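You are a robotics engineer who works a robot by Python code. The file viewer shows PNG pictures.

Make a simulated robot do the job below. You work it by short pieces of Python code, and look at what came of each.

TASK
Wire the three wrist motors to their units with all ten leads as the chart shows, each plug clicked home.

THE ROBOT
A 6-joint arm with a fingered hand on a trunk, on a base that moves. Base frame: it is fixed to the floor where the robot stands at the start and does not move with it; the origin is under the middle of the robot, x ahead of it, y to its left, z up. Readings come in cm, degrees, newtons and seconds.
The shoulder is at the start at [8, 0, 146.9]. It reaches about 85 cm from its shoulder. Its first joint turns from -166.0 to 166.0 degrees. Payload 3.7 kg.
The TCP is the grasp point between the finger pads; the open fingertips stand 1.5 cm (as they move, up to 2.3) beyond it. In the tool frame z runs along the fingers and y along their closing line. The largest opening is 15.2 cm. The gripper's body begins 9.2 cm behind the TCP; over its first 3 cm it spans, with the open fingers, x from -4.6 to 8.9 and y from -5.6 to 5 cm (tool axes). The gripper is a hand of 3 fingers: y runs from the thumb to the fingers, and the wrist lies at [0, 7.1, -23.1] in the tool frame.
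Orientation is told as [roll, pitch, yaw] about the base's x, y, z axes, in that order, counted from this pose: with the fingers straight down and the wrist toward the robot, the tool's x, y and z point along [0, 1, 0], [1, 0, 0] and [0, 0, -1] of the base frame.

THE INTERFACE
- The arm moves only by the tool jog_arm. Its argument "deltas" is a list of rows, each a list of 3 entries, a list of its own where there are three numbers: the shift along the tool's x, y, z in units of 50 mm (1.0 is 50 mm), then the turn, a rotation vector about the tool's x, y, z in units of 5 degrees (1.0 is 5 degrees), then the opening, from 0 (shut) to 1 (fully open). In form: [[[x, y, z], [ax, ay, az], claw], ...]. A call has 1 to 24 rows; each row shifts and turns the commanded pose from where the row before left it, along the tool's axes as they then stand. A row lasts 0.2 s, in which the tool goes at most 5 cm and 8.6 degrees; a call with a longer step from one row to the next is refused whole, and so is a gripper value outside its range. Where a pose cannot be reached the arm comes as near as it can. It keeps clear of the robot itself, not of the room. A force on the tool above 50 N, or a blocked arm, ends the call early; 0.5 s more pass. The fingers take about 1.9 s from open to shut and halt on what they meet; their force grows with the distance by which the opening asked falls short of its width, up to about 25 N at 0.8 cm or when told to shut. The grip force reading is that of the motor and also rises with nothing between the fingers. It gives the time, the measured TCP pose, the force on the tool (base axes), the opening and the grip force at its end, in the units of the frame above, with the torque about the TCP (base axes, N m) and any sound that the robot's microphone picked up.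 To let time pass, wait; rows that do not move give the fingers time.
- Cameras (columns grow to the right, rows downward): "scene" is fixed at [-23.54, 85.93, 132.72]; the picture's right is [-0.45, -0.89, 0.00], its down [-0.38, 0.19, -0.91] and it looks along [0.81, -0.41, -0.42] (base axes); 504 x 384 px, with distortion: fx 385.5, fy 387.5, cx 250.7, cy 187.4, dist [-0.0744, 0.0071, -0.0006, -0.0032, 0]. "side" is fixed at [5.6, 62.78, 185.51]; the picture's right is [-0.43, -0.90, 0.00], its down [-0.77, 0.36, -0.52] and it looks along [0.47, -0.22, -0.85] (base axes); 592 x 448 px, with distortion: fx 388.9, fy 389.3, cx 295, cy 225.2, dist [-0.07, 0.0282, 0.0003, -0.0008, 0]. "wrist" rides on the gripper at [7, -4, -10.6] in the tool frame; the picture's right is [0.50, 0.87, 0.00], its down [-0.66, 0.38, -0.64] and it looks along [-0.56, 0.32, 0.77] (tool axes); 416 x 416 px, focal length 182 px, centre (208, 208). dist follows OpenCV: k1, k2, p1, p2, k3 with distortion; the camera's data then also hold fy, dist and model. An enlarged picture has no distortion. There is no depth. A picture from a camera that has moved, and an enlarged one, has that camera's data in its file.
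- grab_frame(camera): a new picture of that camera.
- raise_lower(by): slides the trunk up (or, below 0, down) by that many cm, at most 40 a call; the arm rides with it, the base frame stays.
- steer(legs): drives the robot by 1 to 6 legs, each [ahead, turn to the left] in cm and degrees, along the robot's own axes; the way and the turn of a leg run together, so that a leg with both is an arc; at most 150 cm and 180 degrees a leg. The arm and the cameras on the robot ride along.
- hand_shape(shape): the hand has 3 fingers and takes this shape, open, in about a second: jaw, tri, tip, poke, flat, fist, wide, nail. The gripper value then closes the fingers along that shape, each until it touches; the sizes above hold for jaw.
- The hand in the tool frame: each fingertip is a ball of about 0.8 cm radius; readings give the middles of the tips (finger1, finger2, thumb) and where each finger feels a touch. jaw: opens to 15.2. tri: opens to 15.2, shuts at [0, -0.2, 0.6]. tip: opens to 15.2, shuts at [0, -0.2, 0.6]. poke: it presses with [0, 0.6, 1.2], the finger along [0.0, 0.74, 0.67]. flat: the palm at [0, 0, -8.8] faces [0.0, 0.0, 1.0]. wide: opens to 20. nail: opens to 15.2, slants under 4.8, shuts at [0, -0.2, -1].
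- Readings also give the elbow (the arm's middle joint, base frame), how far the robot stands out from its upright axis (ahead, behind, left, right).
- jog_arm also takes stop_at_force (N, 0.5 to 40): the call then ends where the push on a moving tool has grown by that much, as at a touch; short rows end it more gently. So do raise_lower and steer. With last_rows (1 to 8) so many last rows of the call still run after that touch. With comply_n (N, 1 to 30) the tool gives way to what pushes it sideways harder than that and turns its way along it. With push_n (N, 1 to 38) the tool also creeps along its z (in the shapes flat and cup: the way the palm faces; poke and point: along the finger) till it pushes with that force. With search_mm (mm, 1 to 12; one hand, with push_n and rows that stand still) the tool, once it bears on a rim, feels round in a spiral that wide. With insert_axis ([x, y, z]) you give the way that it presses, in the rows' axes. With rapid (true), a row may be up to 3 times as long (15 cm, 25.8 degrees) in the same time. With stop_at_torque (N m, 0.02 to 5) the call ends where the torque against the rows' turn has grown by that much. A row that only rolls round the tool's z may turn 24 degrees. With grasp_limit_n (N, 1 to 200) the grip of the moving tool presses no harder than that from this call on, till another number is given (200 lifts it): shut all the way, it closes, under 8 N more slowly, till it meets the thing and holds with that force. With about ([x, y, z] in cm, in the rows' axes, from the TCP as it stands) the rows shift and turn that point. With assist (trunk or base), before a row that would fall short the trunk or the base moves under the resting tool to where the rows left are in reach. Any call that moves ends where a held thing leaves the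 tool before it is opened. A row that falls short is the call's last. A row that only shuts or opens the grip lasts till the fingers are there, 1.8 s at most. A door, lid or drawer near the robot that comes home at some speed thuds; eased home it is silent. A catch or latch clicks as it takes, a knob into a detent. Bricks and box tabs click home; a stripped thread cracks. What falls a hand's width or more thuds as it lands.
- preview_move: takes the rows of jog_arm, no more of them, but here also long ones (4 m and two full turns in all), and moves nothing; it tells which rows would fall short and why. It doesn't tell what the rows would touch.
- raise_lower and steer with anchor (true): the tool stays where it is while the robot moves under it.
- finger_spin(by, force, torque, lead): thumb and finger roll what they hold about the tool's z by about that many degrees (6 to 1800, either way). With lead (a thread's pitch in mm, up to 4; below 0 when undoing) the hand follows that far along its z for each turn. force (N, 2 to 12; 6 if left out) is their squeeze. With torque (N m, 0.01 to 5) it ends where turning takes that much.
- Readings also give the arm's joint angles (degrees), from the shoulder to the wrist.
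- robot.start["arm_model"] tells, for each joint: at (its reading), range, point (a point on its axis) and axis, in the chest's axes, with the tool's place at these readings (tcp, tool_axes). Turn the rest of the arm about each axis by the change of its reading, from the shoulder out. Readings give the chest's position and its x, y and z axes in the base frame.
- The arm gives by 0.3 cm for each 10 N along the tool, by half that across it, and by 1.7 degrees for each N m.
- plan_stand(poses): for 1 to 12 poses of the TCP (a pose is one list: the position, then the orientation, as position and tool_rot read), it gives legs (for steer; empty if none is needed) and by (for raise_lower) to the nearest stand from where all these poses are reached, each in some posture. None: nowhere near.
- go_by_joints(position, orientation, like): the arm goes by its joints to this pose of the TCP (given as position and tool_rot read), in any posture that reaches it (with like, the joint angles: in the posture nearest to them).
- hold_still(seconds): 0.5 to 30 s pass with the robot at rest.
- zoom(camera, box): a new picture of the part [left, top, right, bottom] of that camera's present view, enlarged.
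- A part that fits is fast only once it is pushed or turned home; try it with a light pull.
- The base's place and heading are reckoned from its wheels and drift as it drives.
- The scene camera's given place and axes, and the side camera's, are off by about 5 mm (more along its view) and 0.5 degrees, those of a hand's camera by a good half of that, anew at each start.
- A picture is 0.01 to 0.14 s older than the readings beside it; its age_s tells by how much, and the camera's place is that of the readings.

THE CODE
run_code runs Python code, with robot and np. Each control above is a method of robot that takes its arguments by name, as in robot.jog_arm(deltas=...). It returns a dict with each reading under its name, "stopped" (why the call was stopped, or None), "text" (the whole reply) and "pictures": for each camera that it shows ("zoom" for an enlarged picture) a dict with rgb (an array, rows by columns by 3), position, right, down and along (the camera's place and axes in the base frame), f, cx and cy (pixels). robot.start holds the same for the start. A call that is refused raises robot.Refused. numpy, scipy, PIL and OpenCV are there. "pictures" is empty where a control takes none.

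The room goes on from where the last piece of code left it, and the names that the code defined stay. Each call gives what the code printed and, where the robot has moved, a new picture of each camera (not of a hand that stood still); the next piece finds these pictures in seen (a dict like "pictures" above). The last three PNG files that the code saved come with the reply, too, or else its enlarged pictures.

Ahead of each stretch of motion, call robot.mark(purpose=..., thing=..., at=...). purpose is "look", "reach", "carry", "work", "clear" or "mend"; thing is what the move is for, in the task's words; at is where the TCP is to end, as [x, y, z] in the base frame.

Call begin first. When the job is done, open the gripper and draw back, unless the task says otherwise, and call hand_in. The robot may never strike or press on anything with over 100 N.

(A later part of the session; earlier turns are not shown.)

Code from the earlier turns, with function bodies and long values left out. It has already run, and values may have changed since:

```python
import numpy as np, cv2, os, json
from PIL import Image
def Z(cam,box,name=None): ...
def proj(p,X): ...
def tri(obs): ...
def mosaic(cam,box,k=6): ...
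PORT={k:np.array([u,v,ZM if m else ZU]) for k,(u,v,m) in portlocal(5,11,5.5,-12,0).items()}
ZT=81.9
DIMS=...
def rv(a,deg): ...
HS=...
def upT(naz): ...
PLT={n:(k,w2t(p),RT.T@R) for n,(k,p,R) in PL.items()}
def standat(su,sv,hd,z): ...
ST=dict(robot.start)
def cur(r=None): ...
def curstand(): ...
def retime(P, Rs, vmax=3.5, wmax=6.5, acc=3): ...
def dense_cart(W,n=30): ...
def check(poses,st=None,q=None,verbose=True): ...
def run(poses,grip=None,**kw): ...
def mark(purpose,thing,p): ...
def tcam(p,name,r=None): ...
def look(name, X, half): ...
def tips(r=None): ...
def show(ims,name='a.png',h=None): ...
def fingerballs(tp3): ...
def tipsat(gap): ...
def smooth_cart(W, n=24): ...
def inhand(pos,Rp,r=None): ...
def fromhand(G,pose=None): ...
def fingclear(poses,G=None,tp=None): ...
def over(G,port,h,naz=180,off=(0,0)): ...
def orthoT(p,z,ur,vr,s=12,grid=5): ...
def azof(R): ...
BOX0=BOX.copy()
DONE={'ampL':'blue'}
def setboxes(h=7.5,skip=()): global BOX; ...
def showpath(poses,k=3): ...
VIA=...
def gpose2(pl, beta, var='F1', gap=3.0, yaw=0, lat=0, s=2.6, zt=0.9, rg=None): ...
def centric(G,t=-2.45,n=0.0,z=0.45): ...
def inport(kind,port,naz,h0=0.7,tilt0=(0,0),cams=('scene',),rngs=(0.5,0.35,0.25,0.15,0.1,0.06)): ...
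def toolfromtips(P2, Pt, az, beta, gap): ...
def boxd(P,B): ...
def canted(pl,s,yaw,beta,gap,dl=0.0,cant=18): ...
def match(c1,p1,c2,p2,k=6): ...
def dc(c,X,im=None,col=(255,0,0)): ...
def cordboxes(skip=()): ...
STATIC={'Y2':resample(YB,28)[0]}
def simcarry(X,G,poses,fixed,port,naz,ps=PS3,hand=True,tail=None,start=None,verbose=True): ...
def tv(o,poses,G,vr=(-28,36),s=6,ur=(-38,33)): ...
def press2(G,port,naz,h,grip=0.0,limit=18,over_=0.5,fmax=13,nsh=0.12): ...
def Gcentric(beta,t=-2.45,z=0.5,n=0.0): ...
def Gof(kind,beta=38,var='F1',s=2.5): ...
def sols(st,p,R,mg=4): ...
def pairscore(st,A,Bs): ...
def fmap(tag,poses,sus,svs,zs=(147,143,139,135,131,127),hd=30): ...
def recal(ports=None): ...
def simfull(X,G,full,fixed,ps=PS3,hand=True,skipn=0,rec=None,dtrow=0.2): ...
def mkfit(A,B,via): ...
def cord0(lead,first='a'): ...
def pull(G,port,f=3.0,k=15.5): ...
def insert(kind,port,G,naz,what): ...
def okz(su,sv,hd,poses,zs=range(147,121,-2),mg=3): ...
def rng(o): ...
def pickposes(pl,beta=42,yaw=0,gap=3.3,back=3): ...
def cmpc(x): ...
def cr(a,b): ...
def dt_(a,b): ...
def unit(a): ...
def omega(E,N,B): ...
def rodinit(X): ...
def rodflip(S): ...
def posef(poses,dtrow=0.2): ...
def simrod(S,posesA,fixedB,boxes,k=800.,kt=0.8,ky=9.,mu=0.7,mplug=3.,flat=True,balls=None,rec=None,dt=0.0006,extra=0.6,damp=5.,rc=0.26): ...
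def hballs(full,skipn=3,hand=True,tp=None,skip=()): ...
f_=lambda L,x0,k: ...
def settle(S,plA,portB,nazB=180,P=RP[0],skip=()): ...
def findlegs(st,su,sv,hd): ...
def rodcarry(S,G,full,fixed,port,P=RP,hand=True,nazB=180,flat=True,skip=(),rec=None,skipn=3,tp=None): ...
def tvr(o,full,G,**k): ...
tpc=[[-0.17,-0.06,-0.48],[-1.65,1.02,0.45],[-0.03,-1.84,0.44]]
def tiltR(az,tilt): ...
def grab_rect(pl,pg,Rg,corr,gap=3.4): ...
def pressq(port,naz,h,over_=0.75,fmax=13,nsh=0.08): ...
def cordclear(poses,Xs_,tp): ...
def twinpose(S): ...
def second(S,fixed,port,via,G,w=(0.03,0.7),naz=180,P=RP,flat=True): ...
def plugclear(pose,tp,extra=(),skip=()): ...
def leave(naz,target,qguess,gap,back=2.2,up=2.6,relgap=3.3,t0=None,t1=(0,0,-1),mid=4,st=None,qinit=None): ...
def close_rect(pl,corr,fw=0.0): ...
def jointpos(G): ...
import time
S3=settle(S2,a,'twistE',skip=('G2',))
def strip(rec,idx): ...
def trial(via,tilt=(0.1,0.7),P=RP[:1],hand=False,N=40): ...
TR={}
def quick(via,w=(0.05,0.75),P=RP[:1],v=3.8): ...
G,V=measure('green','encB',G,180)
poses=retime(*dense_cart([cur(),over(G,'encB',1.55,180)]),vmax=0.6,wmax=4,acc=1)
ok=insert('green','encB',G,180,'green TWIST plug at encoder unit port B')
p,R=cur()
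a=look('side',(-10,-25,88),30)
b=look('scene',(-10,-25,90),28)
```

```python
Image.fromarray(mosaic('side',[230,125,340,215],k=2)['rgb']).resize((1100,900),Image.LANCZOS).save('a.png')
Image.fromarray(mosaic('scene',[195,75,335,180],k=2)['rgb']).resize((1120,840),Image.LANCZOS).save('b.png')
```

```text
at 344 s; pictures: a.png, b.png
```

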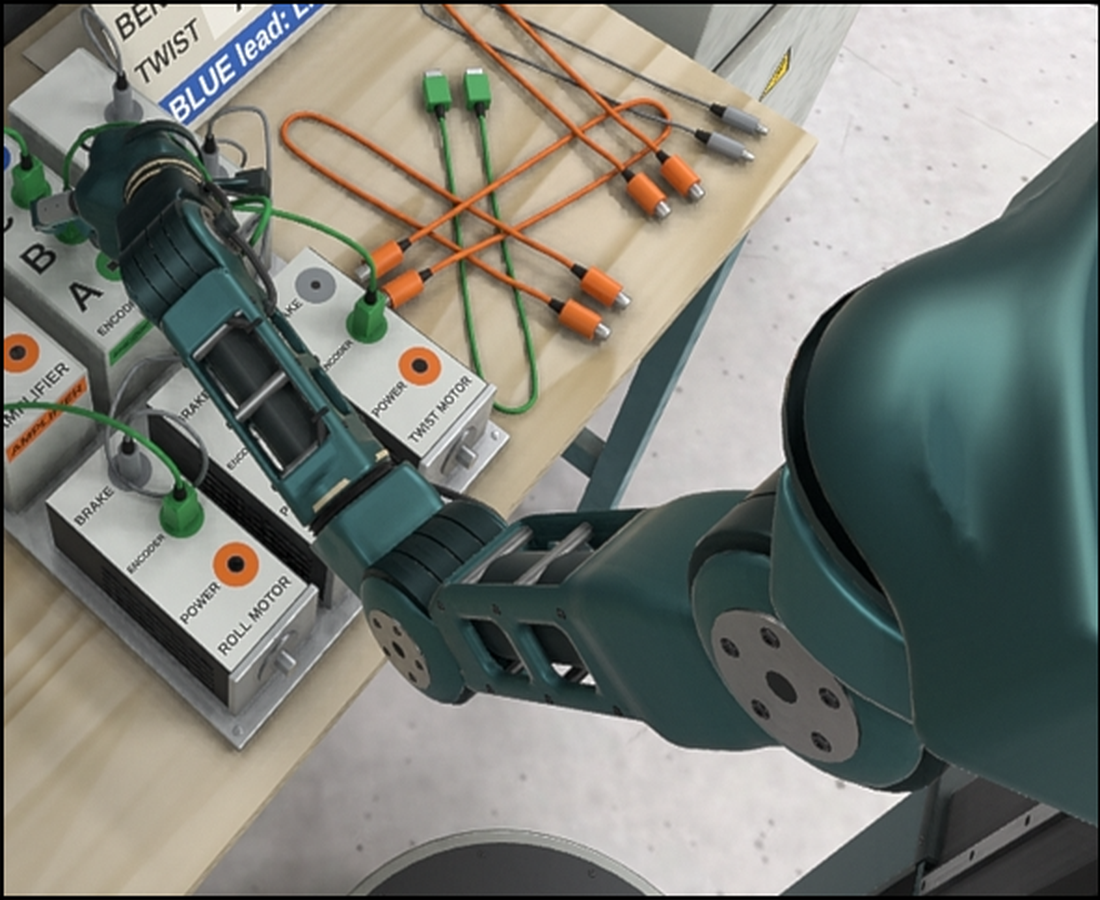

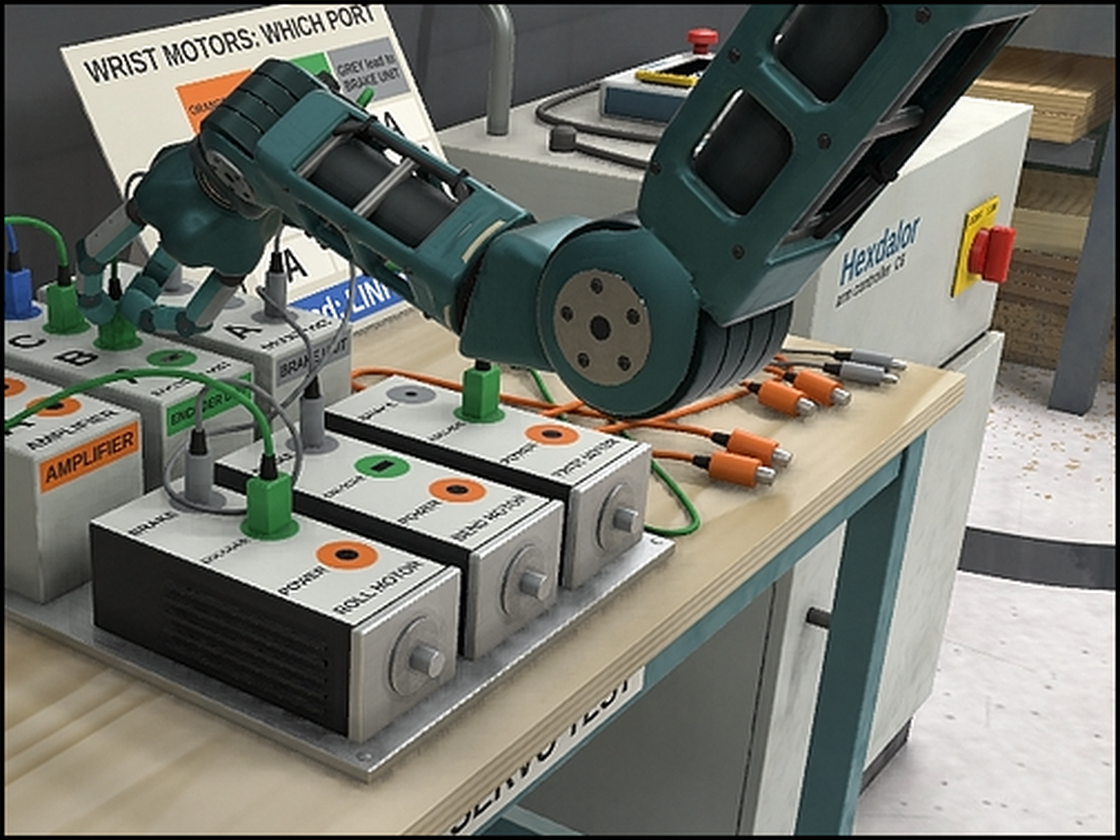

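```python
a=tcam(Z('side',[245,135,335,205]),'side'); b=tcam(Z('scene',[205,70,295,150]),'scene')
Image.fromarray(a['rgb']).resize((1184,896),Image.LANCZOS).save('a.png'); Image.fromarray(b['rgb']).resize((1008,768),Image.LANCZOS).save('b.png')
Image.fromarray(mosaic('wrist',[0,0,416,416],k=2)['rgb']).save('c.png')
p,R=cur(); print(p,R.round(2),'cam',p+R@np.array([7,-4,-10.6]),'wrist',p+R@np.array([0,7.1,-23.1]))
```

```text
[3.86047331e+00 7.68039910e-02 9.55301431e+01] [[-0.68 -0.36  0.64]
 [-0.47  0.88  0.01]
 [-0.57 -0.29 -0.77]] cam [ -6.19320081  -6.82559585 100.88182631] wrist [-13.45952976   6.13712231 111.25623721]
at 344 s; pictures: a.png, b.png, c.png
```

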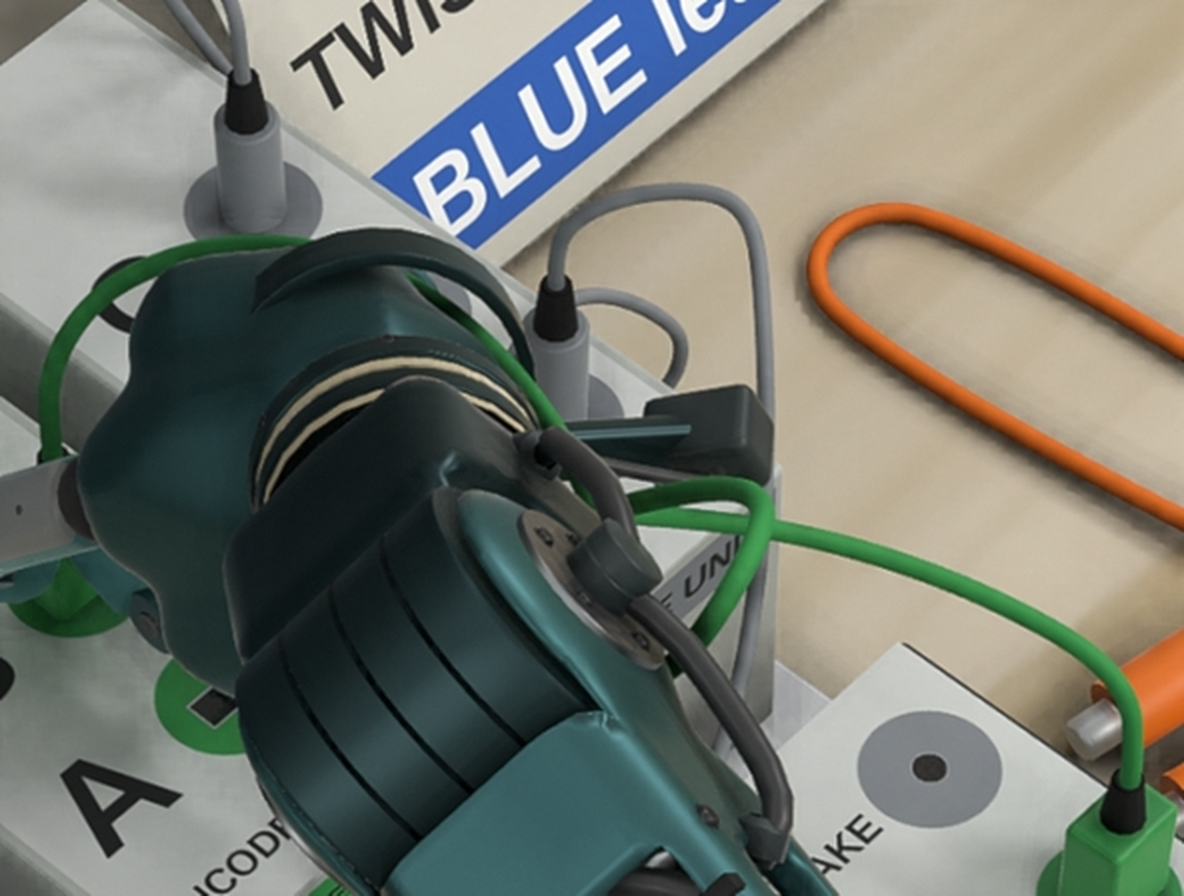

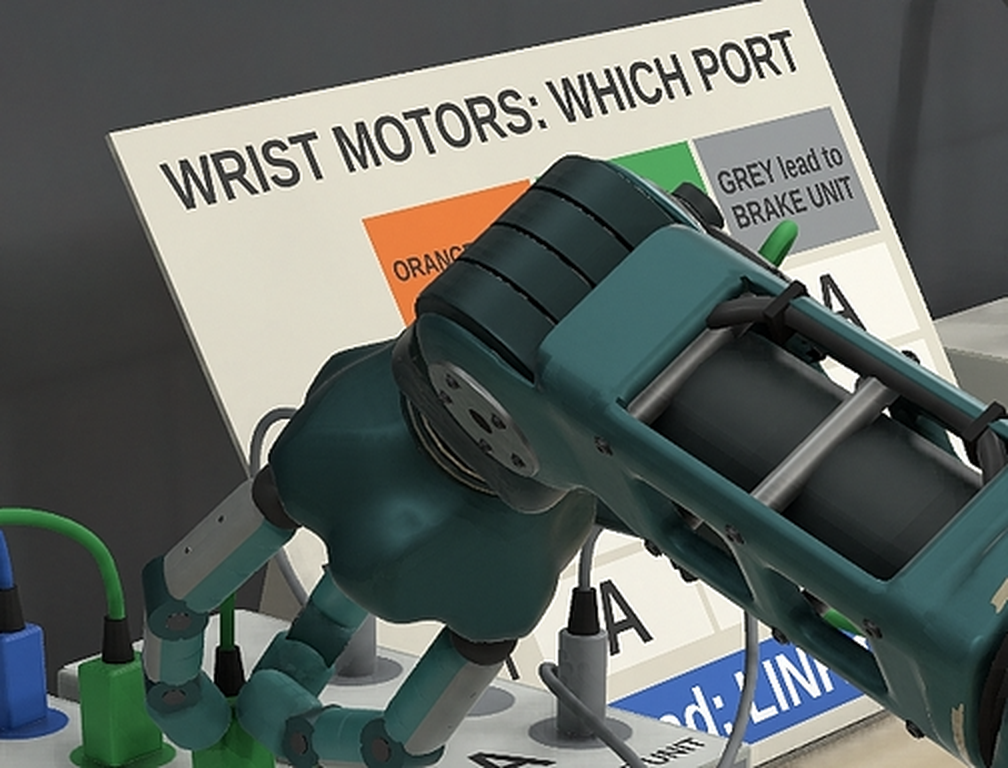

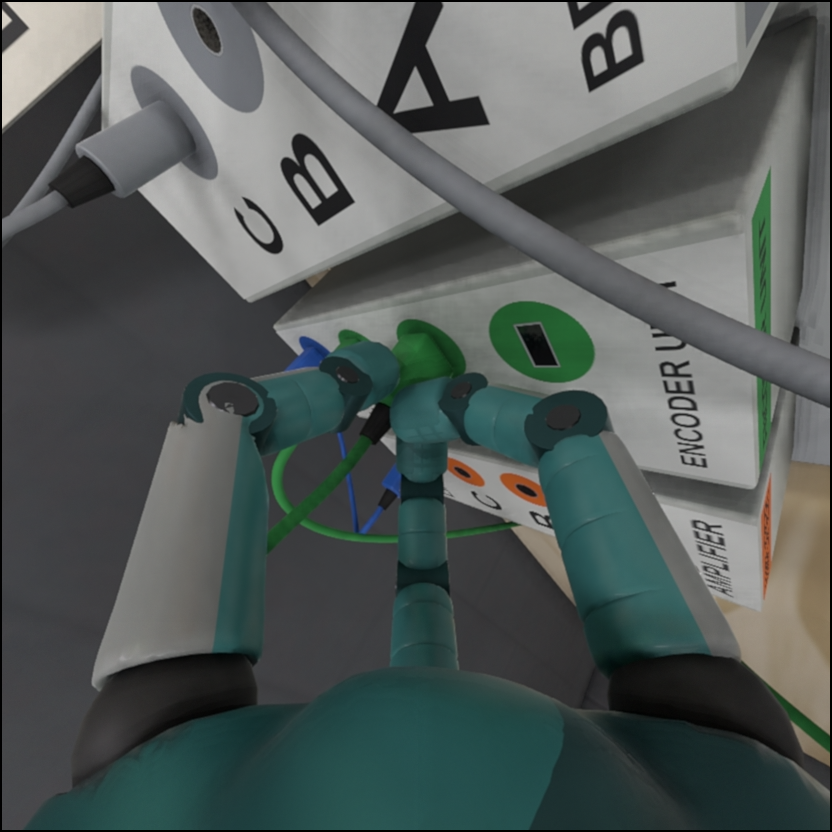

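```python
sa=a['rgb'].shape[1]/1184; sb=b['rgb'].shape[1]/1008
for pa in [(750,485),(765,505),(740,485),(760,530)]:
    print(pa,tri([(a,np.array(pa)*sa),(b,np.array((788,230))*sb)]))
for pa in [(800,535),(900,560),(1000,600),(1050,625),(700,520)]:
    print(pa,tri([(a,np.array(pa)*sa),(b,np.array((840,622))*sb)]))
def drawhand(p):
    im=np.ascontiguousarray(p['rgb']).copy(); P,R=cur()
    for h in np.vstack([HS,fingerballs(ST['fingertips'])[::2]]):
        X=P+R@h[:3]; q=proj(p,X); d=(X-p['position'])@p['along']; cv2.circle(im,(int(q[0]),int(q[1])),int(h[3]*p['f']/d),(255,255,0),1,cv2.LINE_AA)
    return im
Image.fromarray(drawhand(a)).resize((1184,896),Image.LANCZOS).save('a.png')
print(tips().round(1)); Pp,Rr=cur(); print((fingerballs(ST['fingertips'])[[0,6,11,12,18,23,24,30,35],:3]@Rr.T+Pp).round(1))
```

```text
(750, 485) (array([-15.14095219,  -0.61182725, 112.72642173]), [0.15317149294943855, 0.15317149294942622])
(765, 505) (array([-15.56592058,  -0.30293502, 112.81827109]), [0.011181945651199114, 0.011181945651192867])
(740, 485) (array([-15.09088373,  -0.52459024, 112.74259824]), [0.2451104395435449, 0.24511043954355116])
(760, 530) (array([-15.97158704,   0.28154377, 112.96722657]), [0.0018039019314743012, 0.0018039019314759984])
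(800, 535) (array([-10.51352136,  -8.98629175,  99.22233393]), [0.8698933982292083, 0.8698933982291999])
(900, 560) (array([-11.61772856,  -9.35854899,  99.23873483]), [0.25247406847317444, 0.25247406847316417])
(1000, 600) (array([-13.15568048,  -9.13233359,  99.57593638]), [1.38610974302138, 1.386109743021369])
(1050, 625) (array([-14.06307749,  -8.81612304,  99.85528248]), [1.9508262026528445, 1.9508262026528396])
(700, 520) (array([-9.75045218, -8.16815353, 99.46596814]), [1.9741280039625415, 1.9741280039625337])
[[ 3.8  0.  96.3]
 [ 5.   1.6 95.8]
 [ 4.9 -1.5 95.7]]
[[ 3.400e+00  0.000e+00  9.630e+01]
 [-1.100e+00  2.000e-01  9.590e+01]
 [-5.400e+00  1.000e-01  1.002e+02]
 [ 5.000e+00  1.800e+00  9.610e+01]
 [ 3.600e+00  4.000e+00  9.980e+01]
 [-5.000e-01  3.500e+00  1.043e+02]
 [ 4.800e+00 -1.700e+00  9.590e+01]
 [ 3.200e+00 -3.900e+00  9.960e+01]
 [-7.000e-01 -3.700e+00  1.041e+02]]
at 344 s; pictures: a.png
```

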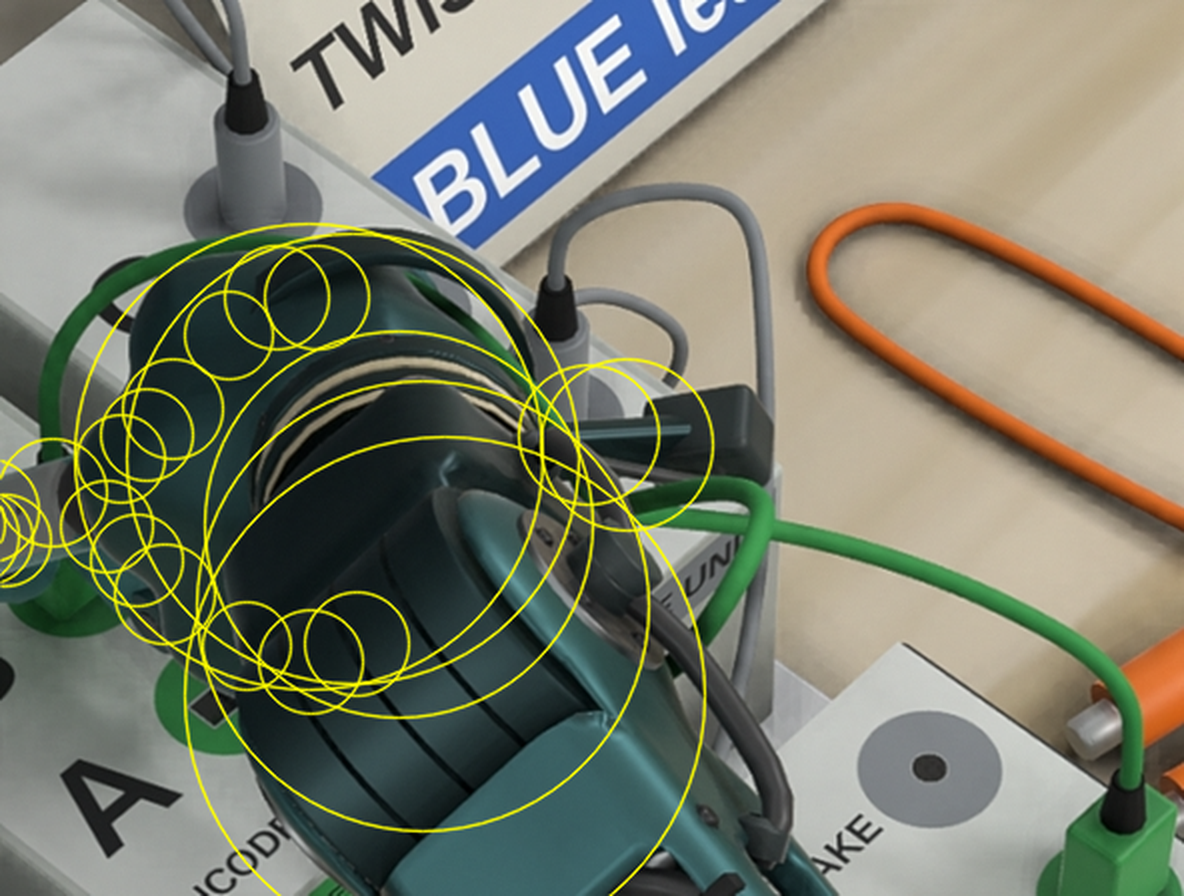

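```python
t0=time.time()
fullC=TR['C'][0]+[over(G,'encB',h,180) for h in (1.5,0.8,0,0,0)]
PAc=[fromhand(G,x) for x in fullC]
res=[]
for P_ in [dict(k=1600,kt=0.4,mplug=3.5,dt=0.00025),dict(k=1200,kt=0.6,mplug=3.5,dt=0.00025,mu=0.6)]:
    rec=[]; o=simrod(S3,PAc,(PORT['twistE'],upT(180)),cordboxes(['twistE','encB']),balls=hballs(fullC,hand=True,skip=('G2',),tp=tpc),flat=True,rec=rec,**P_)
    print(time.time()-t0,o['X'][::4].round(0).tolist(),[i for i,x in enumerate(rec) if np.isnan(x).any()][:1]); res.append((o,rec))
```

```text
18.122378826141357 [[5.0, -0.0, 93.0], [5.0, -0.0, 99.0], [7.0, -4.0, 103.0], [7.0, -10.0, 102.0], [7.0, -15.0, 98.0], [7.0, -20.0, 95.0], [6.0, -23.0, 91.0], [1.0, -22.0, 92.0], [-4.0, -19.0, 95.0], [-8.0, -17.0, 98.0], [-13.0, -14.0, 99.0], [-17.0, -11.0, 96.0], [-18.0, -11.0, 90.0]] []
36.3406457901001 [[5.0, -0.0, 93.0], [5.0, -0.0, 99.0], [8.0, -4.0, 101.0], [9.0, -9.0, 98.0], [9.0, -13.0, 94.0], [8.0, -17.0, 90.0], [6.0, -20.0, 85.0], [1.0, -19.0, 88.0], [-3.0, -18.0, 92.0], [-8.0, -16.0, 96.0], [-13.0, -14.0, 98.0], [-17.0, -11.0, 96.0], [-18.0, -11.0, 90.0]] []
at 344 s; pictures: none, as the robot has not moved
```

```python
t0=time.time(); res=[]
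for key,P_ in [('B',dict(k=1600,kt=0.4,mplug=3.5,dt=0.00025)),('A',dict(k=1600,kt=0.4,mplug=3.5,dt=0.00025)),('B',dict(k=2000,kt=0.7,mplug=3.5,dt=0.00025))]:
    fl=TR[key][0]+[over(G,'encB',h,180) for h in (1.5,0.8,0,0,0)]; PAc=[fromhand(G,x) for x in fl]
    rec=[]; o=simrod(S3,PAc,(PORT['twistE'],upT(180)),cordboxes(['twistE','encB']),balls=hballs(fl,hand=True,skip=('G2',),tp=tpc),flat=True,rec=rec,**P_)
    print(time.time()-t0,o['X'][::3].round(0).astype(int).tolist()); res.append((o,P_))
im=np.ascontiguousarray(a['rgb']).copy()
for (o,_),col in zip(res,[(255,0,255),(255,255,0),(0,255,255)]):
    if not np.isnan(o['X']).any(): cv2.polylines(im,[proj(a,o['X']).astype(np.int32)],False,col,1,cv2.LINE_AA)
Image.fromarray(im).resize((1184,896),Image.LANCZOS).save('a.png')
```

```text
19.055150508880615 [[5, 0, 93], [5, 0, 97], [5, 1, 102], [3, 1, 106], [0, 2, 109], [-4, 3, 111], [-7, 5, 114], [-11, 7, 116], [-14, 8, 118], [-15, 4, 116], [-15, 1, 113], [-15, -3, 110], [-15, -6, 106], [-16, -8, 103], [-17, -10, 99], [-18, -11, 94], [-18, -11, 90]]
38.7646164894104 [[5, 0, 93], [5, 0, 97], [6, -1, 102], [7, -6, 103], [7, -10, 102], [7, -14, 99], [7, -17, 97], [7, -21, 94], [6, -23, 91], [2, -22, 91], [-1, -20, 94], [-5, -19, 96], [-8, -17, 98], [-12, -15, 99], [-16, -12, 98], [-18, -11, 94], [-18, -11, 90]]
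56.31188154220581 [[5, 0, 93], [5, 0, 97], [5, 0, 102], [3, 0, 106], [0, 0, 109], [-4, 1, 111], [-8, 2, 114], [-11, 5, 116], [-14, 5, 119], [-15, 1, 117], [-15, -2, 114], [-14, -5, 111], [-15, -8, 107], [-16, -10, 103], [-17, -11, 99], [-18, -11, 94], [-18, -11, 90]]
at 344 s; pictures: a.png
```

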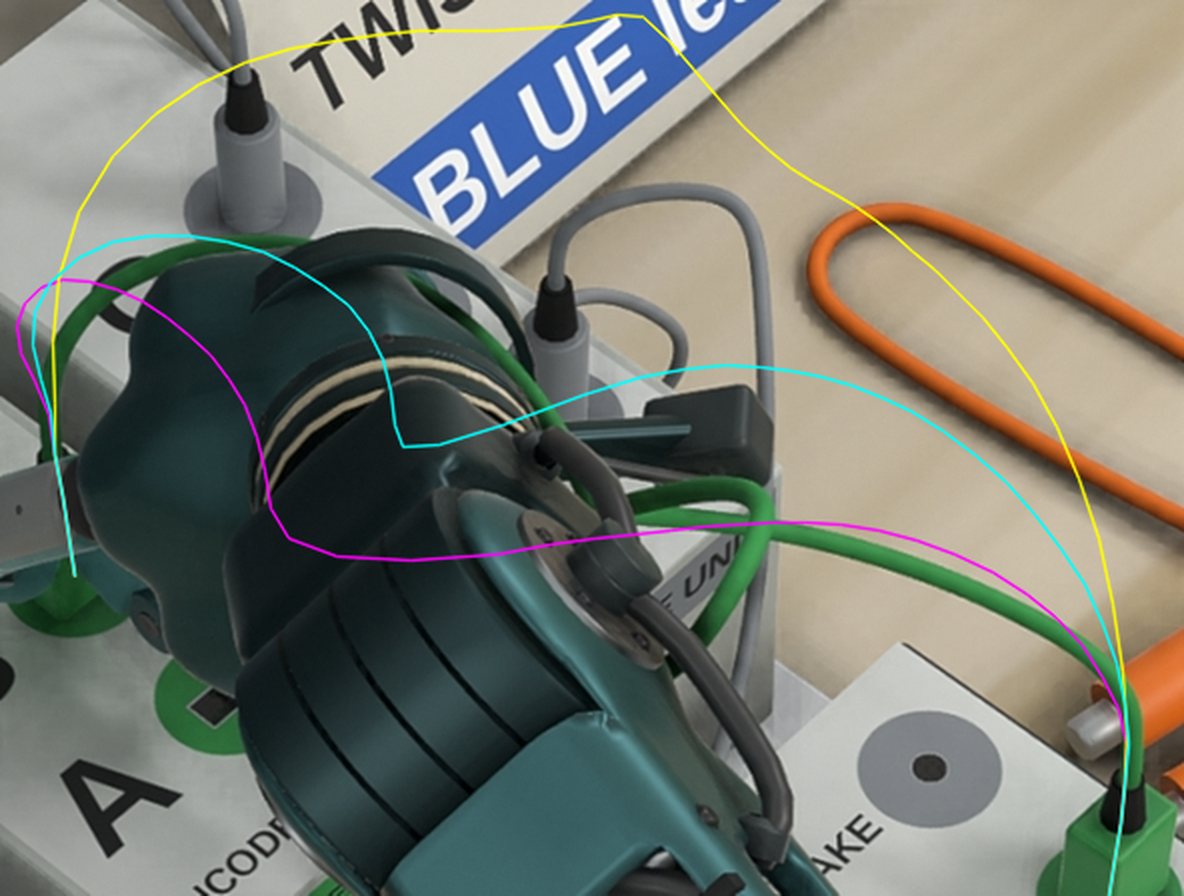

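```python
print({k:(v[0],v[1].round(1).tolist(),round(azof(v[2]))) for k,v in PLT.items()}); print(VIA.keys()); print(np.round(BOX0,1)); print(DIMS); print(curstand()); print({k:v[::6].round(0).tolist() for k,v in STATIC.items()}); print(tpc)
```

```text
{'O1a': ('orange', [-30.0, -28.3, 82.9], -173), 'O1b': ('orange', [-29.6, -31.9, 83.2], -179), 'O2a': ('orange', [-11.6, -19.8, 82.9], 79), 'O2b': ('orange', [-14.7, -18.7, 82.9], 76), 'O3a': ('orange', [-27.0, -42.6, 83.0], 166), 'O3b': ('orange', [-28.2, -46.4, 82.9], 165), 'G3a': ('green', [-2.7, -40.2, 82.7], -43), 'G3b': ('green', [-5.5, -43.1, 82.7], -45), 'Y3a': ('grey', [-29.5, -53.0, 82.8], -169), 'Y3b': ('grey', [-28.9, -56.9, 82.5], -169)}
dict_keys(['Y2', 'Y1', 'G2', 'G1'])
[[ -34.2   32.   -60.5  130.    60.    81.9]
 [ -31.    20.   -15.5   19.2   81.9   82.9]
 [  31.5   60.  -200.   200.     0.   250. ]
 [ -15.    40.  -135.   -71.     0.    98. ]
 [  -5.2   17.9    8.4   17.2   81.9   92.9]
 [ -30.5   -9.1    8.4   17.2   81.9   89.9]
 [  -5.2   17.9   -2.6    6.2   81.9   92.9]
 [ -30.5   -9.1   -2.6    6.2   81.9   89.9]
 [  -5.2   17.9  -13.6   -4.8   81.9   92.9]
 [ -30.5   -9.1  -13.6   -4.8   81.9   89.9]]
{'blue': [1.8, 1.36, 3.2, 1.2, 0.8, 1.15, 0.54, 0.37, 1.4], 'green': [2.28, 1.56, 3.2, 1.7, 0.7, 1.15, 0.54, 0.37, 1.4], 'grey': [1.6, 1.6, 3.2, 0.7, 0.7, 1.2, 0.54, 0.37, 1.4], 'orange': [2.1, 2.1, 3.2, 1.2, 1.2, 1.2, 0.54, 0.37, 1.4]}
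(np.float64(-63.27158980465455), np.float64(10.112883997790538), np.float64(18.22575007511592), np.float64(138.03014311498444))
{'Y2': [[-12.0, 0.0, 95.0], [-8.0, -2.0, 98.0], [-3.0, -6.0, 97.0], [1.0, -11.0, 95.0], [4.0, -15.0, 92.0]], 'Y1': [[-12.0, 11.0, 95.0], [-17.0, 9.0, 96.0], [-16.0, 13.0, 90.0], [-9.0, 9.0, 91.0], [-10.0, 2.0, 92.0], [-11.0, -4.0, 96.0], [-6.0, -11.0, 97.0], [-0.0, -13.0, 100.0]], 'B': [[15.0, 0.0, 98.0], [19.0, 2.0, 100.0], [23.0, 5.0, 97.0], [25.0, 8.0, 93.0], [26.0, 8.0, 88.0], [23.0, 11.0, 92.0], [20.0, 14.0, 97.0], [16.0, 12.0, 100.0]], 'G1': [[10.0, 0.0, 98.0], [12.0, 4.0, 101.0], [13.0, 9.0, 99.0], [10.0, 15.0, 96.0], [9.0, 19.0, 92.0], [6.0, 23.0, 89.0], [1.0, 19.0, 90.0], [-3.0, 17.0, 94.0], [-8.0, 13.0, 97.0], [-14.0, 11.0, 98.0]], 'G2': [[-18.0, -11.0, 94.0], [-18.0, -7.0, 98.0], [-21.0, -2.0, 94.0], [-26.0, 2.0, 92.0], [-32.0, 3.0, 88.0], [-36.0, 7.0, 87.0], [-33.0, 13.0, 86.0], [-29.0, 18.0, 84.0], [-22.0, 21.0, 83.0], [-16.0, 22.0, 83.0]]}
[[-0.17, -0.06, -0.48], [-1.65, 1.02, 0.45], [-0.03, -1.84, 0.44]]
at 344 s; pictures: none, as the robot has not moved
```

```python
SD2=tcam(mosaic('side',[300,105,450,240],k=6),'side')
Image.fromarray(orthoT(SD2,ZT+0.4,(-38,14),(-63,-10),s=18)).save('a.png')
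```

```text
at 344 s; pictures: a.png
```

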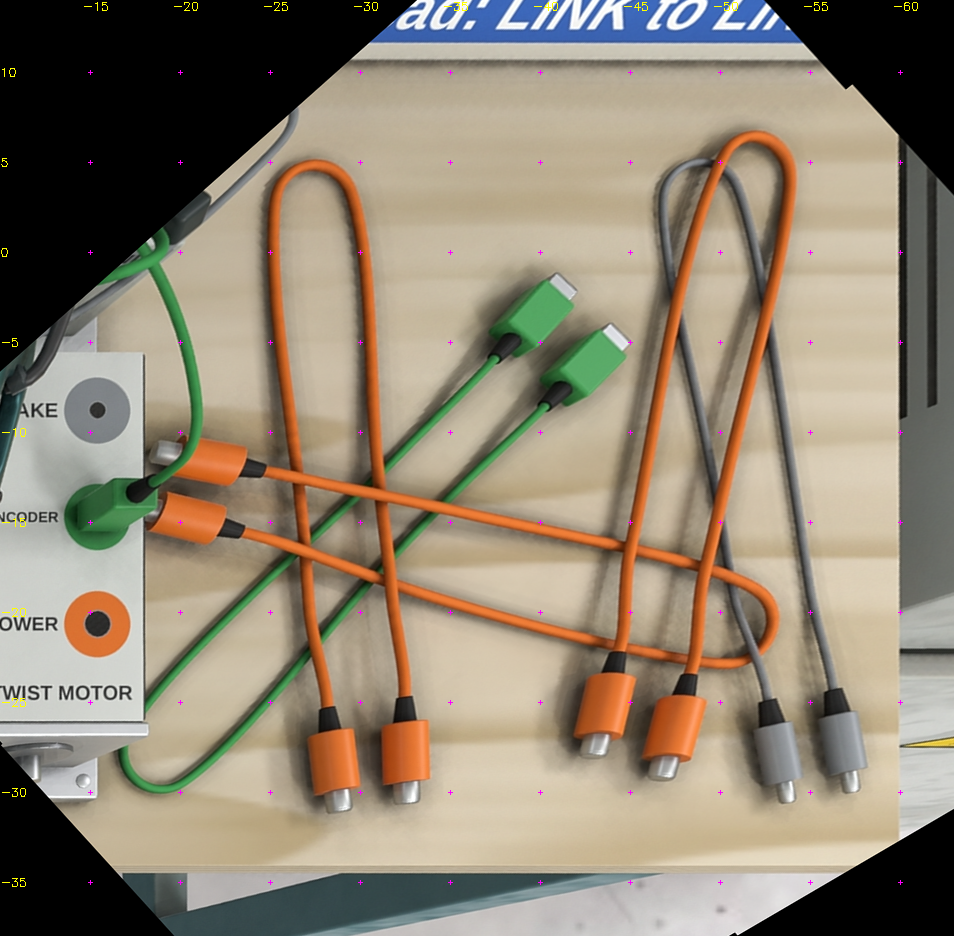

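```python
def px(L): return [(14-y/18,-10-x/18) for x,y in L]
VIA['O1']=px([(315,630),(305,550),(280,350),(272,230),(285,180),(315,165),(350,185),(365,260),(378,480),(390,580),(398,640)])
VIA['O2']=px([(320,482),(380,495),(500,520),(620,547),(720,570),(765,595),(772,625),(750,655),(710,662),(620,648),(500,618),(380,578),(300,552)])
VIA['O3']=px([(626,600),(630,550),(655,420),(680,290),(710,180),(735,143),(760,135),(785,155),(790,210),(765,340),(735,450),(710,560),(700,620)])
VIA['Y3']=px([(750,650),(735,600),(712,480),(680,330),(663,220),(675,175),(705,160),(735,185),(755,270),(785,450),(810,590),(822,640)])
VIA['G3']=px([(450,400),(380,470),(300,555),(220,635),(150,705),(123,755),(135,782),(165,790),(220,755),(300,665),(390,560),(470,480),(505,442)])
for l in ('O1','O2','O3','Y3','G3'):
    X,L,k=mkfit(PLT[l+'a'][1:],PLT[l+'b'][1:],VIA[l]); print(l,round(L,1),round(k,3))
print([l for l in ST['text'].split('\n') if l.startswith('stands out')])
Gn=inhand(*PLT['O3a'][1:]) if False else None
def Gfor(pl,beta=42,s=2.5):
    pg,Rg=gpose2(pl,beta,gap=3.3,s=s); return (Rg.T@(pl[1]-pg),Rg.T@pl[2])
GO=Gfor(PLT['O3a']); print(GO)
setboxes()
def portposes(G,port,naz): return [over(G,port,0,naz),over(G,port,3,naz)]
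for port in ['rollP','ampB','twistB','brkB','twistP','ampA','bendP','ampC']:
    print(port,[(naz,plugclear(over(GO,port,0,naz),tipsat(3.0))) for naz in range(90,300,15)])
```

```text
O1 63.0 0.994
O2 63.0 1.002
O3 63.0 0.993
Y3 63.0 1.001
G3 63.0 0.993
['stands out: [63.7, 26.8, 30.4, 36.2]']
(array([0.5899071 , 0.34058302, 2.46897513]), array([[ 5.00000000e-01,  6.43582298e-01,  5.79484104e-01],
       [-8.66025404e-01,  3.71572413e-01,  3.34565303e-01],
       [-3.58452748e-18, -6.69130606e-01,  7.43144825e-01]]))
rollP [(90, 0.5), (105, 0.9), (120, 1.4), (135, 2.0), (150, 2.6), (165, 3.1), (180, 3.7), (195, 3.1), (210, 2.6), (225, 2.1), (240, 1.7), (255, 1.4), (270, 1.2), (285, 0.6)]
ampB [(90, 4.8), (105, 5.1), (120, 5.7), (135, 5.4), (150, 4.6), (165, 5.9), (180, 5.7), (195, 5.0), (210, 4.6), (225, 2.2), (240, 1.3), (255, 0.9), (270, -0.3), (285, 0.9)]
twistB [(90, -0.3), (105, 0.6), (120, 0.6), (135, 1.2), (150, 0.3), (165, -1.0), (180, -1.4), (195, -1.0), (210, 0.3), (225, 1.4), (240, 0.7), (255, 0.3), (270, 0.5), (285, 0.9)]
brkB [(90, -0.3), (105, 0.2), (120, 0.3), (135, 0.9), (150, 0.6), (165, -0.6), (180, -1.7), (195, -0.6), (210, 0.6), (225, 1.2), (240, 0.3), (255, -0.1), (270, 0.0), (285, 0.2)]
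twistP [(90, 0.5), (105, 0.9), (120, 1.4), (135, 2.0), (150, 2.6), (165, 3.1), (180, 3.7), (195, 3.1), (210, 2.6), (225, 2.1), (240, 1.7), (255, 1.4), (270, 1.2), (285, 0.6)]
ampA [(90, 8.0), (105, 7.5), (120, 6.2), (135, 4.3), (150, 3.6), (165, 2.9), (180, 2.0), (195, 2.9), (210, 4.7), (225, 5.8), (240, 3.5), (255, 1.2), (270, 1.1), (285, 1.1)]
bendP [(90, 3.2), (105, 4.9), (120, 6.1), (135, 6.1), (150, 6.4), (165, 6.7), (180, 7.2), (195, 7.4), (210, 6.5), (225, 6.1), (240, 3.9), (255, 1.4), (270, 0.9), (285, 1.5)]
ampC [(90, 0.0), (105, 0.6), (120, 1.1), (135, 1.7), (150, 2.3), (165, 2.8), (180, 3.4), (195, 2.8), (210, 0.8), (225, 1.6), (240, 0.9), (255, 0.9), (270, -0.3), (285, 0.2)]
at 344 s; pictures: none, as the robot has not moved
```

```python
t0=time.time()
GG=Gfor(PLT['G3a'])
def okz2(su,sv,hd,poses,zs=range(147,125,-3),mg=3):
    o=[]
    for z in zs:
        st=standat(su,sv,hd,z); S=[q for q in sols(st,*poses[0],mg=mg) if all(any(np.abs(x-q).max()<25 for x in sols(st,*B,mg=mg)) for B in poses[1:])]
        if S: o.append((z,'n' if any(q[4]<0 for q in S) else 'P'))
    return o
def rng2(o): return '%d-%d%s'%(min(x[0] for x in o)%100,max(x[0] for x in o)%100,o[0][1]) if o else '.'
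TASK={'pO3a':pickposes(PLT['O3a']),'pY3b':pickposes(PLT['Y3b']),'pO2b':pickposes(PLT['O2b']),'pG3b':pickposes(PLT['G3b']),'pO1a':pickposes(PLT['O1a']),
 'rolP225':portposes(GO,'rollP',225),'ampB195':portposes(GO,'ampB',195),'twB225':portposes(GO,'twistB',225),'brB225':portposes(GO,'brkB',225),'twP180':portposes(GO,'twistP',180),'twP240':portposes(GO,'twistP',240),'ampA210':portposes(GO,'ampA',210),'bendE':portposes(GG,'bendE',180),'encA':portposes(GG,'encA',180),'benP225':portposes(GO,'bendP',225),'ampC225':portposes(GO,'ampC',225)}
print('         '+''.join('%8s'%k for k in TASK))
for su in (-36,-42,-48,-54):
    for sv in (-10,-20,-30,-40,-50):
        print('%4d %4d'%(su,sv)+''.join('%8s'%rng2(okz2(su,sv,0,v)) for v in TASK.values()))
print(time.time()-t0)
```

```text
pO3a    pY3b    pO2b    pG3b    pO1a rolP225 ampB195  twB225  brB225  twP180  twP240 ampA210   bendE    encA benP225 ampC225
 -36  -10  41-44n  26-35n       .  32-47n  41-47n       .  32-47n       .  44-47n       .       .  32-47n       .  32-47n       .  32-47n
 -36  -20  38-47n  26-35n       .  26-47n  41-47n  29-47n  29-47n       .  29-47n       .       .  32-47n       .  32-47n       .  35-47n
 -36  -30  41-47n  26-29n       .       .  47-47n  26-47n  29-47n       .  26-47n       .       .  29-47n       .  29-47n  26-47n  35-47n
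 -36  -40  47-47n  41-47n  44-47n       .       .  26-47n  26-32n  29-47n  26-47n       .       .  26-44n       .  35-44n  26-47n  29-41n
 -36  -50       .  41-47n  35-47n  26-47n       .  26-35n       .  26-47n  26-47n       .  26-47n       .       .       .  26-47n       .
 -42  -10  35-38n  26-29n  47-47n  29-47n  38-47n       .  32-47n       .  32-47P       .       .  32-47n       .  32-47n       .  32-47n
 -42  -20  32-44n  26-29n       .  26-47n  41-47n  26-47n  29-47n       .  29-47n       .       .  32-47n       .  32-47n       .  32-47n
 -42  -30  41-47n  47-47n       .  26-47n  47-47n  26-47n  26-44n       .  26-47n       .       .  26-47n       .  29-47n  29-47n  32-47n
 -42  -40  47-47n  38-47n  44-47n  26-47n  47-47n  26-47n       .  26-47n  26-47n       .       .  26-41n       .  26-41n  26-47n  26-35n
 -42  -50       .  41-47n  38-47n  26-47n       .  26-38n       .  26-47n  26-47n       .  26-47n       .       .       .  26-47n       .
 -48  -10  29-32n       .       .  26-47n  35-47n       .  29-47n  41-47n  29-47P       .  32-32n  29-47n  29-47n  29-47n       .  29-47n
 -48  -20  32-38n       .  47-47n  26-47n  38-47n  26-47n  26-47n  32-35n  26-47n       .       .  26-47n  35-47n  26-47n       .  26-47n
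 -48  -30  38-44n  41-44n  47-47n  26-47n  44-47n  26-47n  26-38n  29-47n  26-47n       .       .  26-47n  41-47n  26-47n  26-47n  26-41n
 -48  -40  44-44n  35-47n  44-47n  26-47n       .  26-47n       .  26-47n  26-47n       .  29-47n  26-35n  41-44n  26-35n  26-47n  26-26n
 -48  -50       .  38-47n  38-47n  26-47n       .  26-35n       .  26-47n  26-47n       .  26-47n       .       .       .  26-47n       .
 -54  -10       .       .       .  26-44n  32-41n  32-32n  26-47n  26-47n  26-47n       .  35-47n  26-47n  26-47n  26-47n       .  26-44n
 -54  -20  29-32n       .       .  26-47n  38-44n  26-47n  26-41n  26-47P  26-47P  29-47n       .  26-47n  26-47n  26-47n       .  26-41n
 -54  -30       .  38-38n  44-44n  26-47n  41-41n  26-47n  26-29n  26-47n  26-47n  29-47n       .  26-41n  26-47n  26-44n  26-47n  26-32n
 -54  -40       .  32-41n  41-44n  26-47n       .  26-47n       .  26-47n  26-47n  41-47n  26-47n  26-26n  29-41n  26-26n  26-47n       .
 -54  -50       .  38-44n  35-44n  26-47n       .  26-35n       .  26-47n  26-41n  41-44n  26-47n       .       .       .  26-47n       .
5.966700792312622
at 344 s; pictures: none, as the robot has not moved
```

```python
t0=time.time()
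def anyz(su,sv,hd,PL,zs=range(147,131,-3)):
    o=set()
    for poses in PL: o|={z for z,b in okz2(su,sv,hd,poses,zs=zs) if b=='n'}
    return sorted(o)
def pk(n): return [pickposes(PLT[n],beta=b,yaw=y) for b,y in((42,0),(46,0),(39,0),(44,10),(44,-10))]
def pp_(port,nz,G_=GO): return [portposes(G_,port,n) for n in nz]
TASK={'pO3a':pk('O3a'),'pO3b':pk('O3b'),'pY3a':pk('Y3a'),'pY3b':pk('Y3b'),'pO2a':pk('O2a'),'pO2b':pk('O2b'),'pO1a':pk('O1a'),'pO1b':pk('O1b'),
 'rollP':pp_('rollP',(195,210,225,240)),'ampB':pp_('ampB',(180,195,210,225)),'twB':pp_('twistB',(220,228,240)),'brB':pp_('brkB',(215,225)),'twP':pp_('twistP',(150,180,210,240,270)),'ampA':pp_('ampA',(195,210,225)),'bendE':pp_('bendE',(180,),GG),'encA':pp_('encA',(180,),GG),'benP':pp_('bendP',(180,210,225)),'ampC':pp_('ampC',(225,232))}
print('         '+''.join('%7s'%k for k in TASK))
for su in (-45,-48,-51,-54):
    for sv in (-24,-28,-32,-36):
        print('%4d %4d'%(su,sv)+''.join('%7s'%rng(anyz(su,sv,0,v)).strip() for v in TASK.values()))
print(time.time()-t0)
```

```text
pO3a   pO3b   pY3a   pY3b   pO2a   pO2b   pO1a   pO1b  rollP   ampB    twB    brB    twP   ampA  bendE   encA   benP   ampC
 -45  -24  35-47  32-47  41-47  32-47  47-47  47-47  41-47  38-47  32-47  32-47      .  32-47      .  32-47  47-47  32-47  32-47  32-47
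 -45  -28  35-47  35-47  38-47  41-47  47-47  47-47  44-47  41-47  32-47  32-47  32-35  32-47      .  32-47  47-47  32-47  32-47  32-47
 -45  -32  38-47  38-47  38-47  38-47  47-47  47-47  44-47  44-47  32-47  32-47  32-47  32-47      .  32-47  47-47  32-47  32-47  32-41
 -45  -36  41-47  41-47  35-47  35-47  44-47  44-47  47-47  44-47  32-47  32-44  32-47  32-47  32-47  32-47  47-47  32-44  32-47  32-38
 -48  -24  32-44  32-44  38-47  38-44  44-47  47-47  38-47  38-47  32-47  32-47  32-47  32-47  32-47  32-47  38-47  32-47  32-47  32-44
 -48  -28  35-44  35-44  38-47  38-47  44-47  47-47  41-47  41-47  32-47  32-47  32-47  32-47  35-47  32-47  41-47  32-47  32-47  32-41
 -48  -32  38-47  38-47  35-47  38-47  44-47  44-47  44-47  44-47  32-47  32-44  32-47  32-47  32-47  32-47  44-47  32-47  32-47  32-38
 -48  -36  41-47  38-47  35-47  35-47  44-47  44-47  44-47  44-47  32-47  32-41  32-47  32-47  32-47  32-44  44-47  32-41  32-47  32-35
 -51  -24  32-41  32-41  38-47  38-38  44-44  47-47  38-47  38-47  32-47  32-47  32-47  32-47  32-47  32-47  32-47  32-47  32-47  32-41
 -51  -28  35-41  32-41  35-47  35-44  44-47  44-47  41-47  38-47  32-47  32-44  32-47  32-47  35-47  32-47  32-47  32-47  32-47  32-38
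 -51  -32  38-44  35-44  32-47  35-47  44-47  44-47  41-47  41-47  32-47  32-41  32-47  32-47  32-47  32-47  35-47  32-44  32-47  32-35
 -51  -36  41-44  38-44  35-47  32-47  41-47  44-47  44-47  44-47  32-47  32-38  32-47  32-47  32-47  32-41  38-47  32-38  32-47      .
 -54  -24  32-38  32-38  35-44  35-35  41-41  44-47  38-47  35-44  32-47  32-44  32-47  32-47  32-47  32-47  32-47  32-47  32-47  32-38
 -54  -28  35-38  32-38  32-44  32-41  41-44  44-47  38-44  38-44  32-47  32-41  32-47  32-47  32-47  32-47  32-47  32-44  32-47  32-35
 -54  -32  35-41  35-41  32-44  32-44  41-44  44-47  41-44  41-44  32-47  32-38  32-47  32-47  32-47  32-44  32-47  32-41  32-47      .
 -54  -36  38-41  38-41  32-47  32-44  41-44  41-47  41-44  41-44  32-47  32-32  32-47  32-47  32-47  32-38  32-44  32-35  32-47      .
20.984919548034668
at 344 s; pictures: none, as the robot has not moved
```

```python
p,R=cur(); setboxes(skip=('encB',))
def W(d,roll): return (p+np.array(d,float),R@rv([0,0,1],roll))
D=smooth_cart([W((-0.15,0,0.6),0),W((-2.2,0.2,2.6),3),W((-3.6,1.5,5.8),26),W((-4.6,2.5,9.5),62)])
ps=retime(*D,vmax=2,wmax=7,acc=2)
c=check(ps); showpath(ps,1); print(fingclear(ps,tp=tipsat(3.3)),[plugclear(x,tipsat(3.3)) for x in ps]); print(cordclear(ps,[STATIC[k] for k in('G1','Y1','Y2')],tipsat(3.3)))
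print([(x[0]+x[1]@np.array([7,-4,-10.6])).round().tolist() for x in ps])
```

```text
rows 11 margins [137.  87.  48. 128.   6.  67.] hand 5.1 arm 9.1 maxdq 8 end [  24.   32.   98.  -32. -109.  -67.]
   [[3, 0, 97], [2, 0, 98], [1, 1, 99], [1, 1, 100], [0, 1, 101], [0, 2, 102], [0, 2, 103], [0, 2, 103], [-1, 2, 104], [-1, 3, 105], [-1, 3, 105]]
0.81 [0.6, 1.8, 2.8, 3.4, 4.1, 4.8, 5.5, 6.2, 6.8, 7.4, 7.7]
[2.4, 2.2, 3.1, 4.2, 5.4, 6.2, 6.5, 6.8, 7.1, 7.3, 7.4]
[[-7.0, -7.0, 102.0], [-9.0, -6.0, 103.0], [-10.0, -5.0, 104.0], [-11.0, -4.0, 105.0], [-12.0, -3.0, 105.0], [-12.0, -2.0, 105.0], [-13.0, -1.0, 106.0], [-13.0, 0.0, 107.0], [-13.0, 1.0, 107.0], [-14.0, 3.0, 108.0], [-14.0, 3.0, 108.0]]
at 344 s; pictures: none, as the robot has not moved
```

```python
off=np.array([0,0,0.9])
mark('clear','let go of the green plug at encoder unit port B',ps[-1][0])
first=[(p+[0,0,-0.12]+off,R),(p+[-0.15,0,0.6]+off,R)]+[(a_+off,b_) for a_,b_ in ps[:2]]
r=run(first,grip=np.array([3.0,3.3,3.3,3.3])/15.2)
r=run(ps[2:],stop_at_force=4)
a=tcam(Z('side',[235,125,345,210]),'side'); b=tcam(Z('scene',[190,70,330,180]),'scene'); show([a['rgb'],b['rgb']],h=600)
```

```text
t=345.4 tcp [ 1.48  0.36 98.26] F [ 0.5  0.1 -1.4] gap 3.24 ff 0.1 q [  27   21   93  -34  -58 -106] zc 138.29 | joints allow a turn about the tool's z of: [300.0, -40.0]
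   left [ 0.14 -0.07  0.85] 1.06
t=348.9 tcp [ -0.64   2.69 105.07] F [ 0.4 -0.1 -0.2] gap 3.29 ff 0.0 q [  24   32   98  -33 -110  -67] zc 138.29 | joints allow a turn about the tool's z of: [10.0, -100.0]
   left [-0.1  -0.11 -0.04] 0.46
at 349 s; pictures: scene, wrist, side, a.png
```

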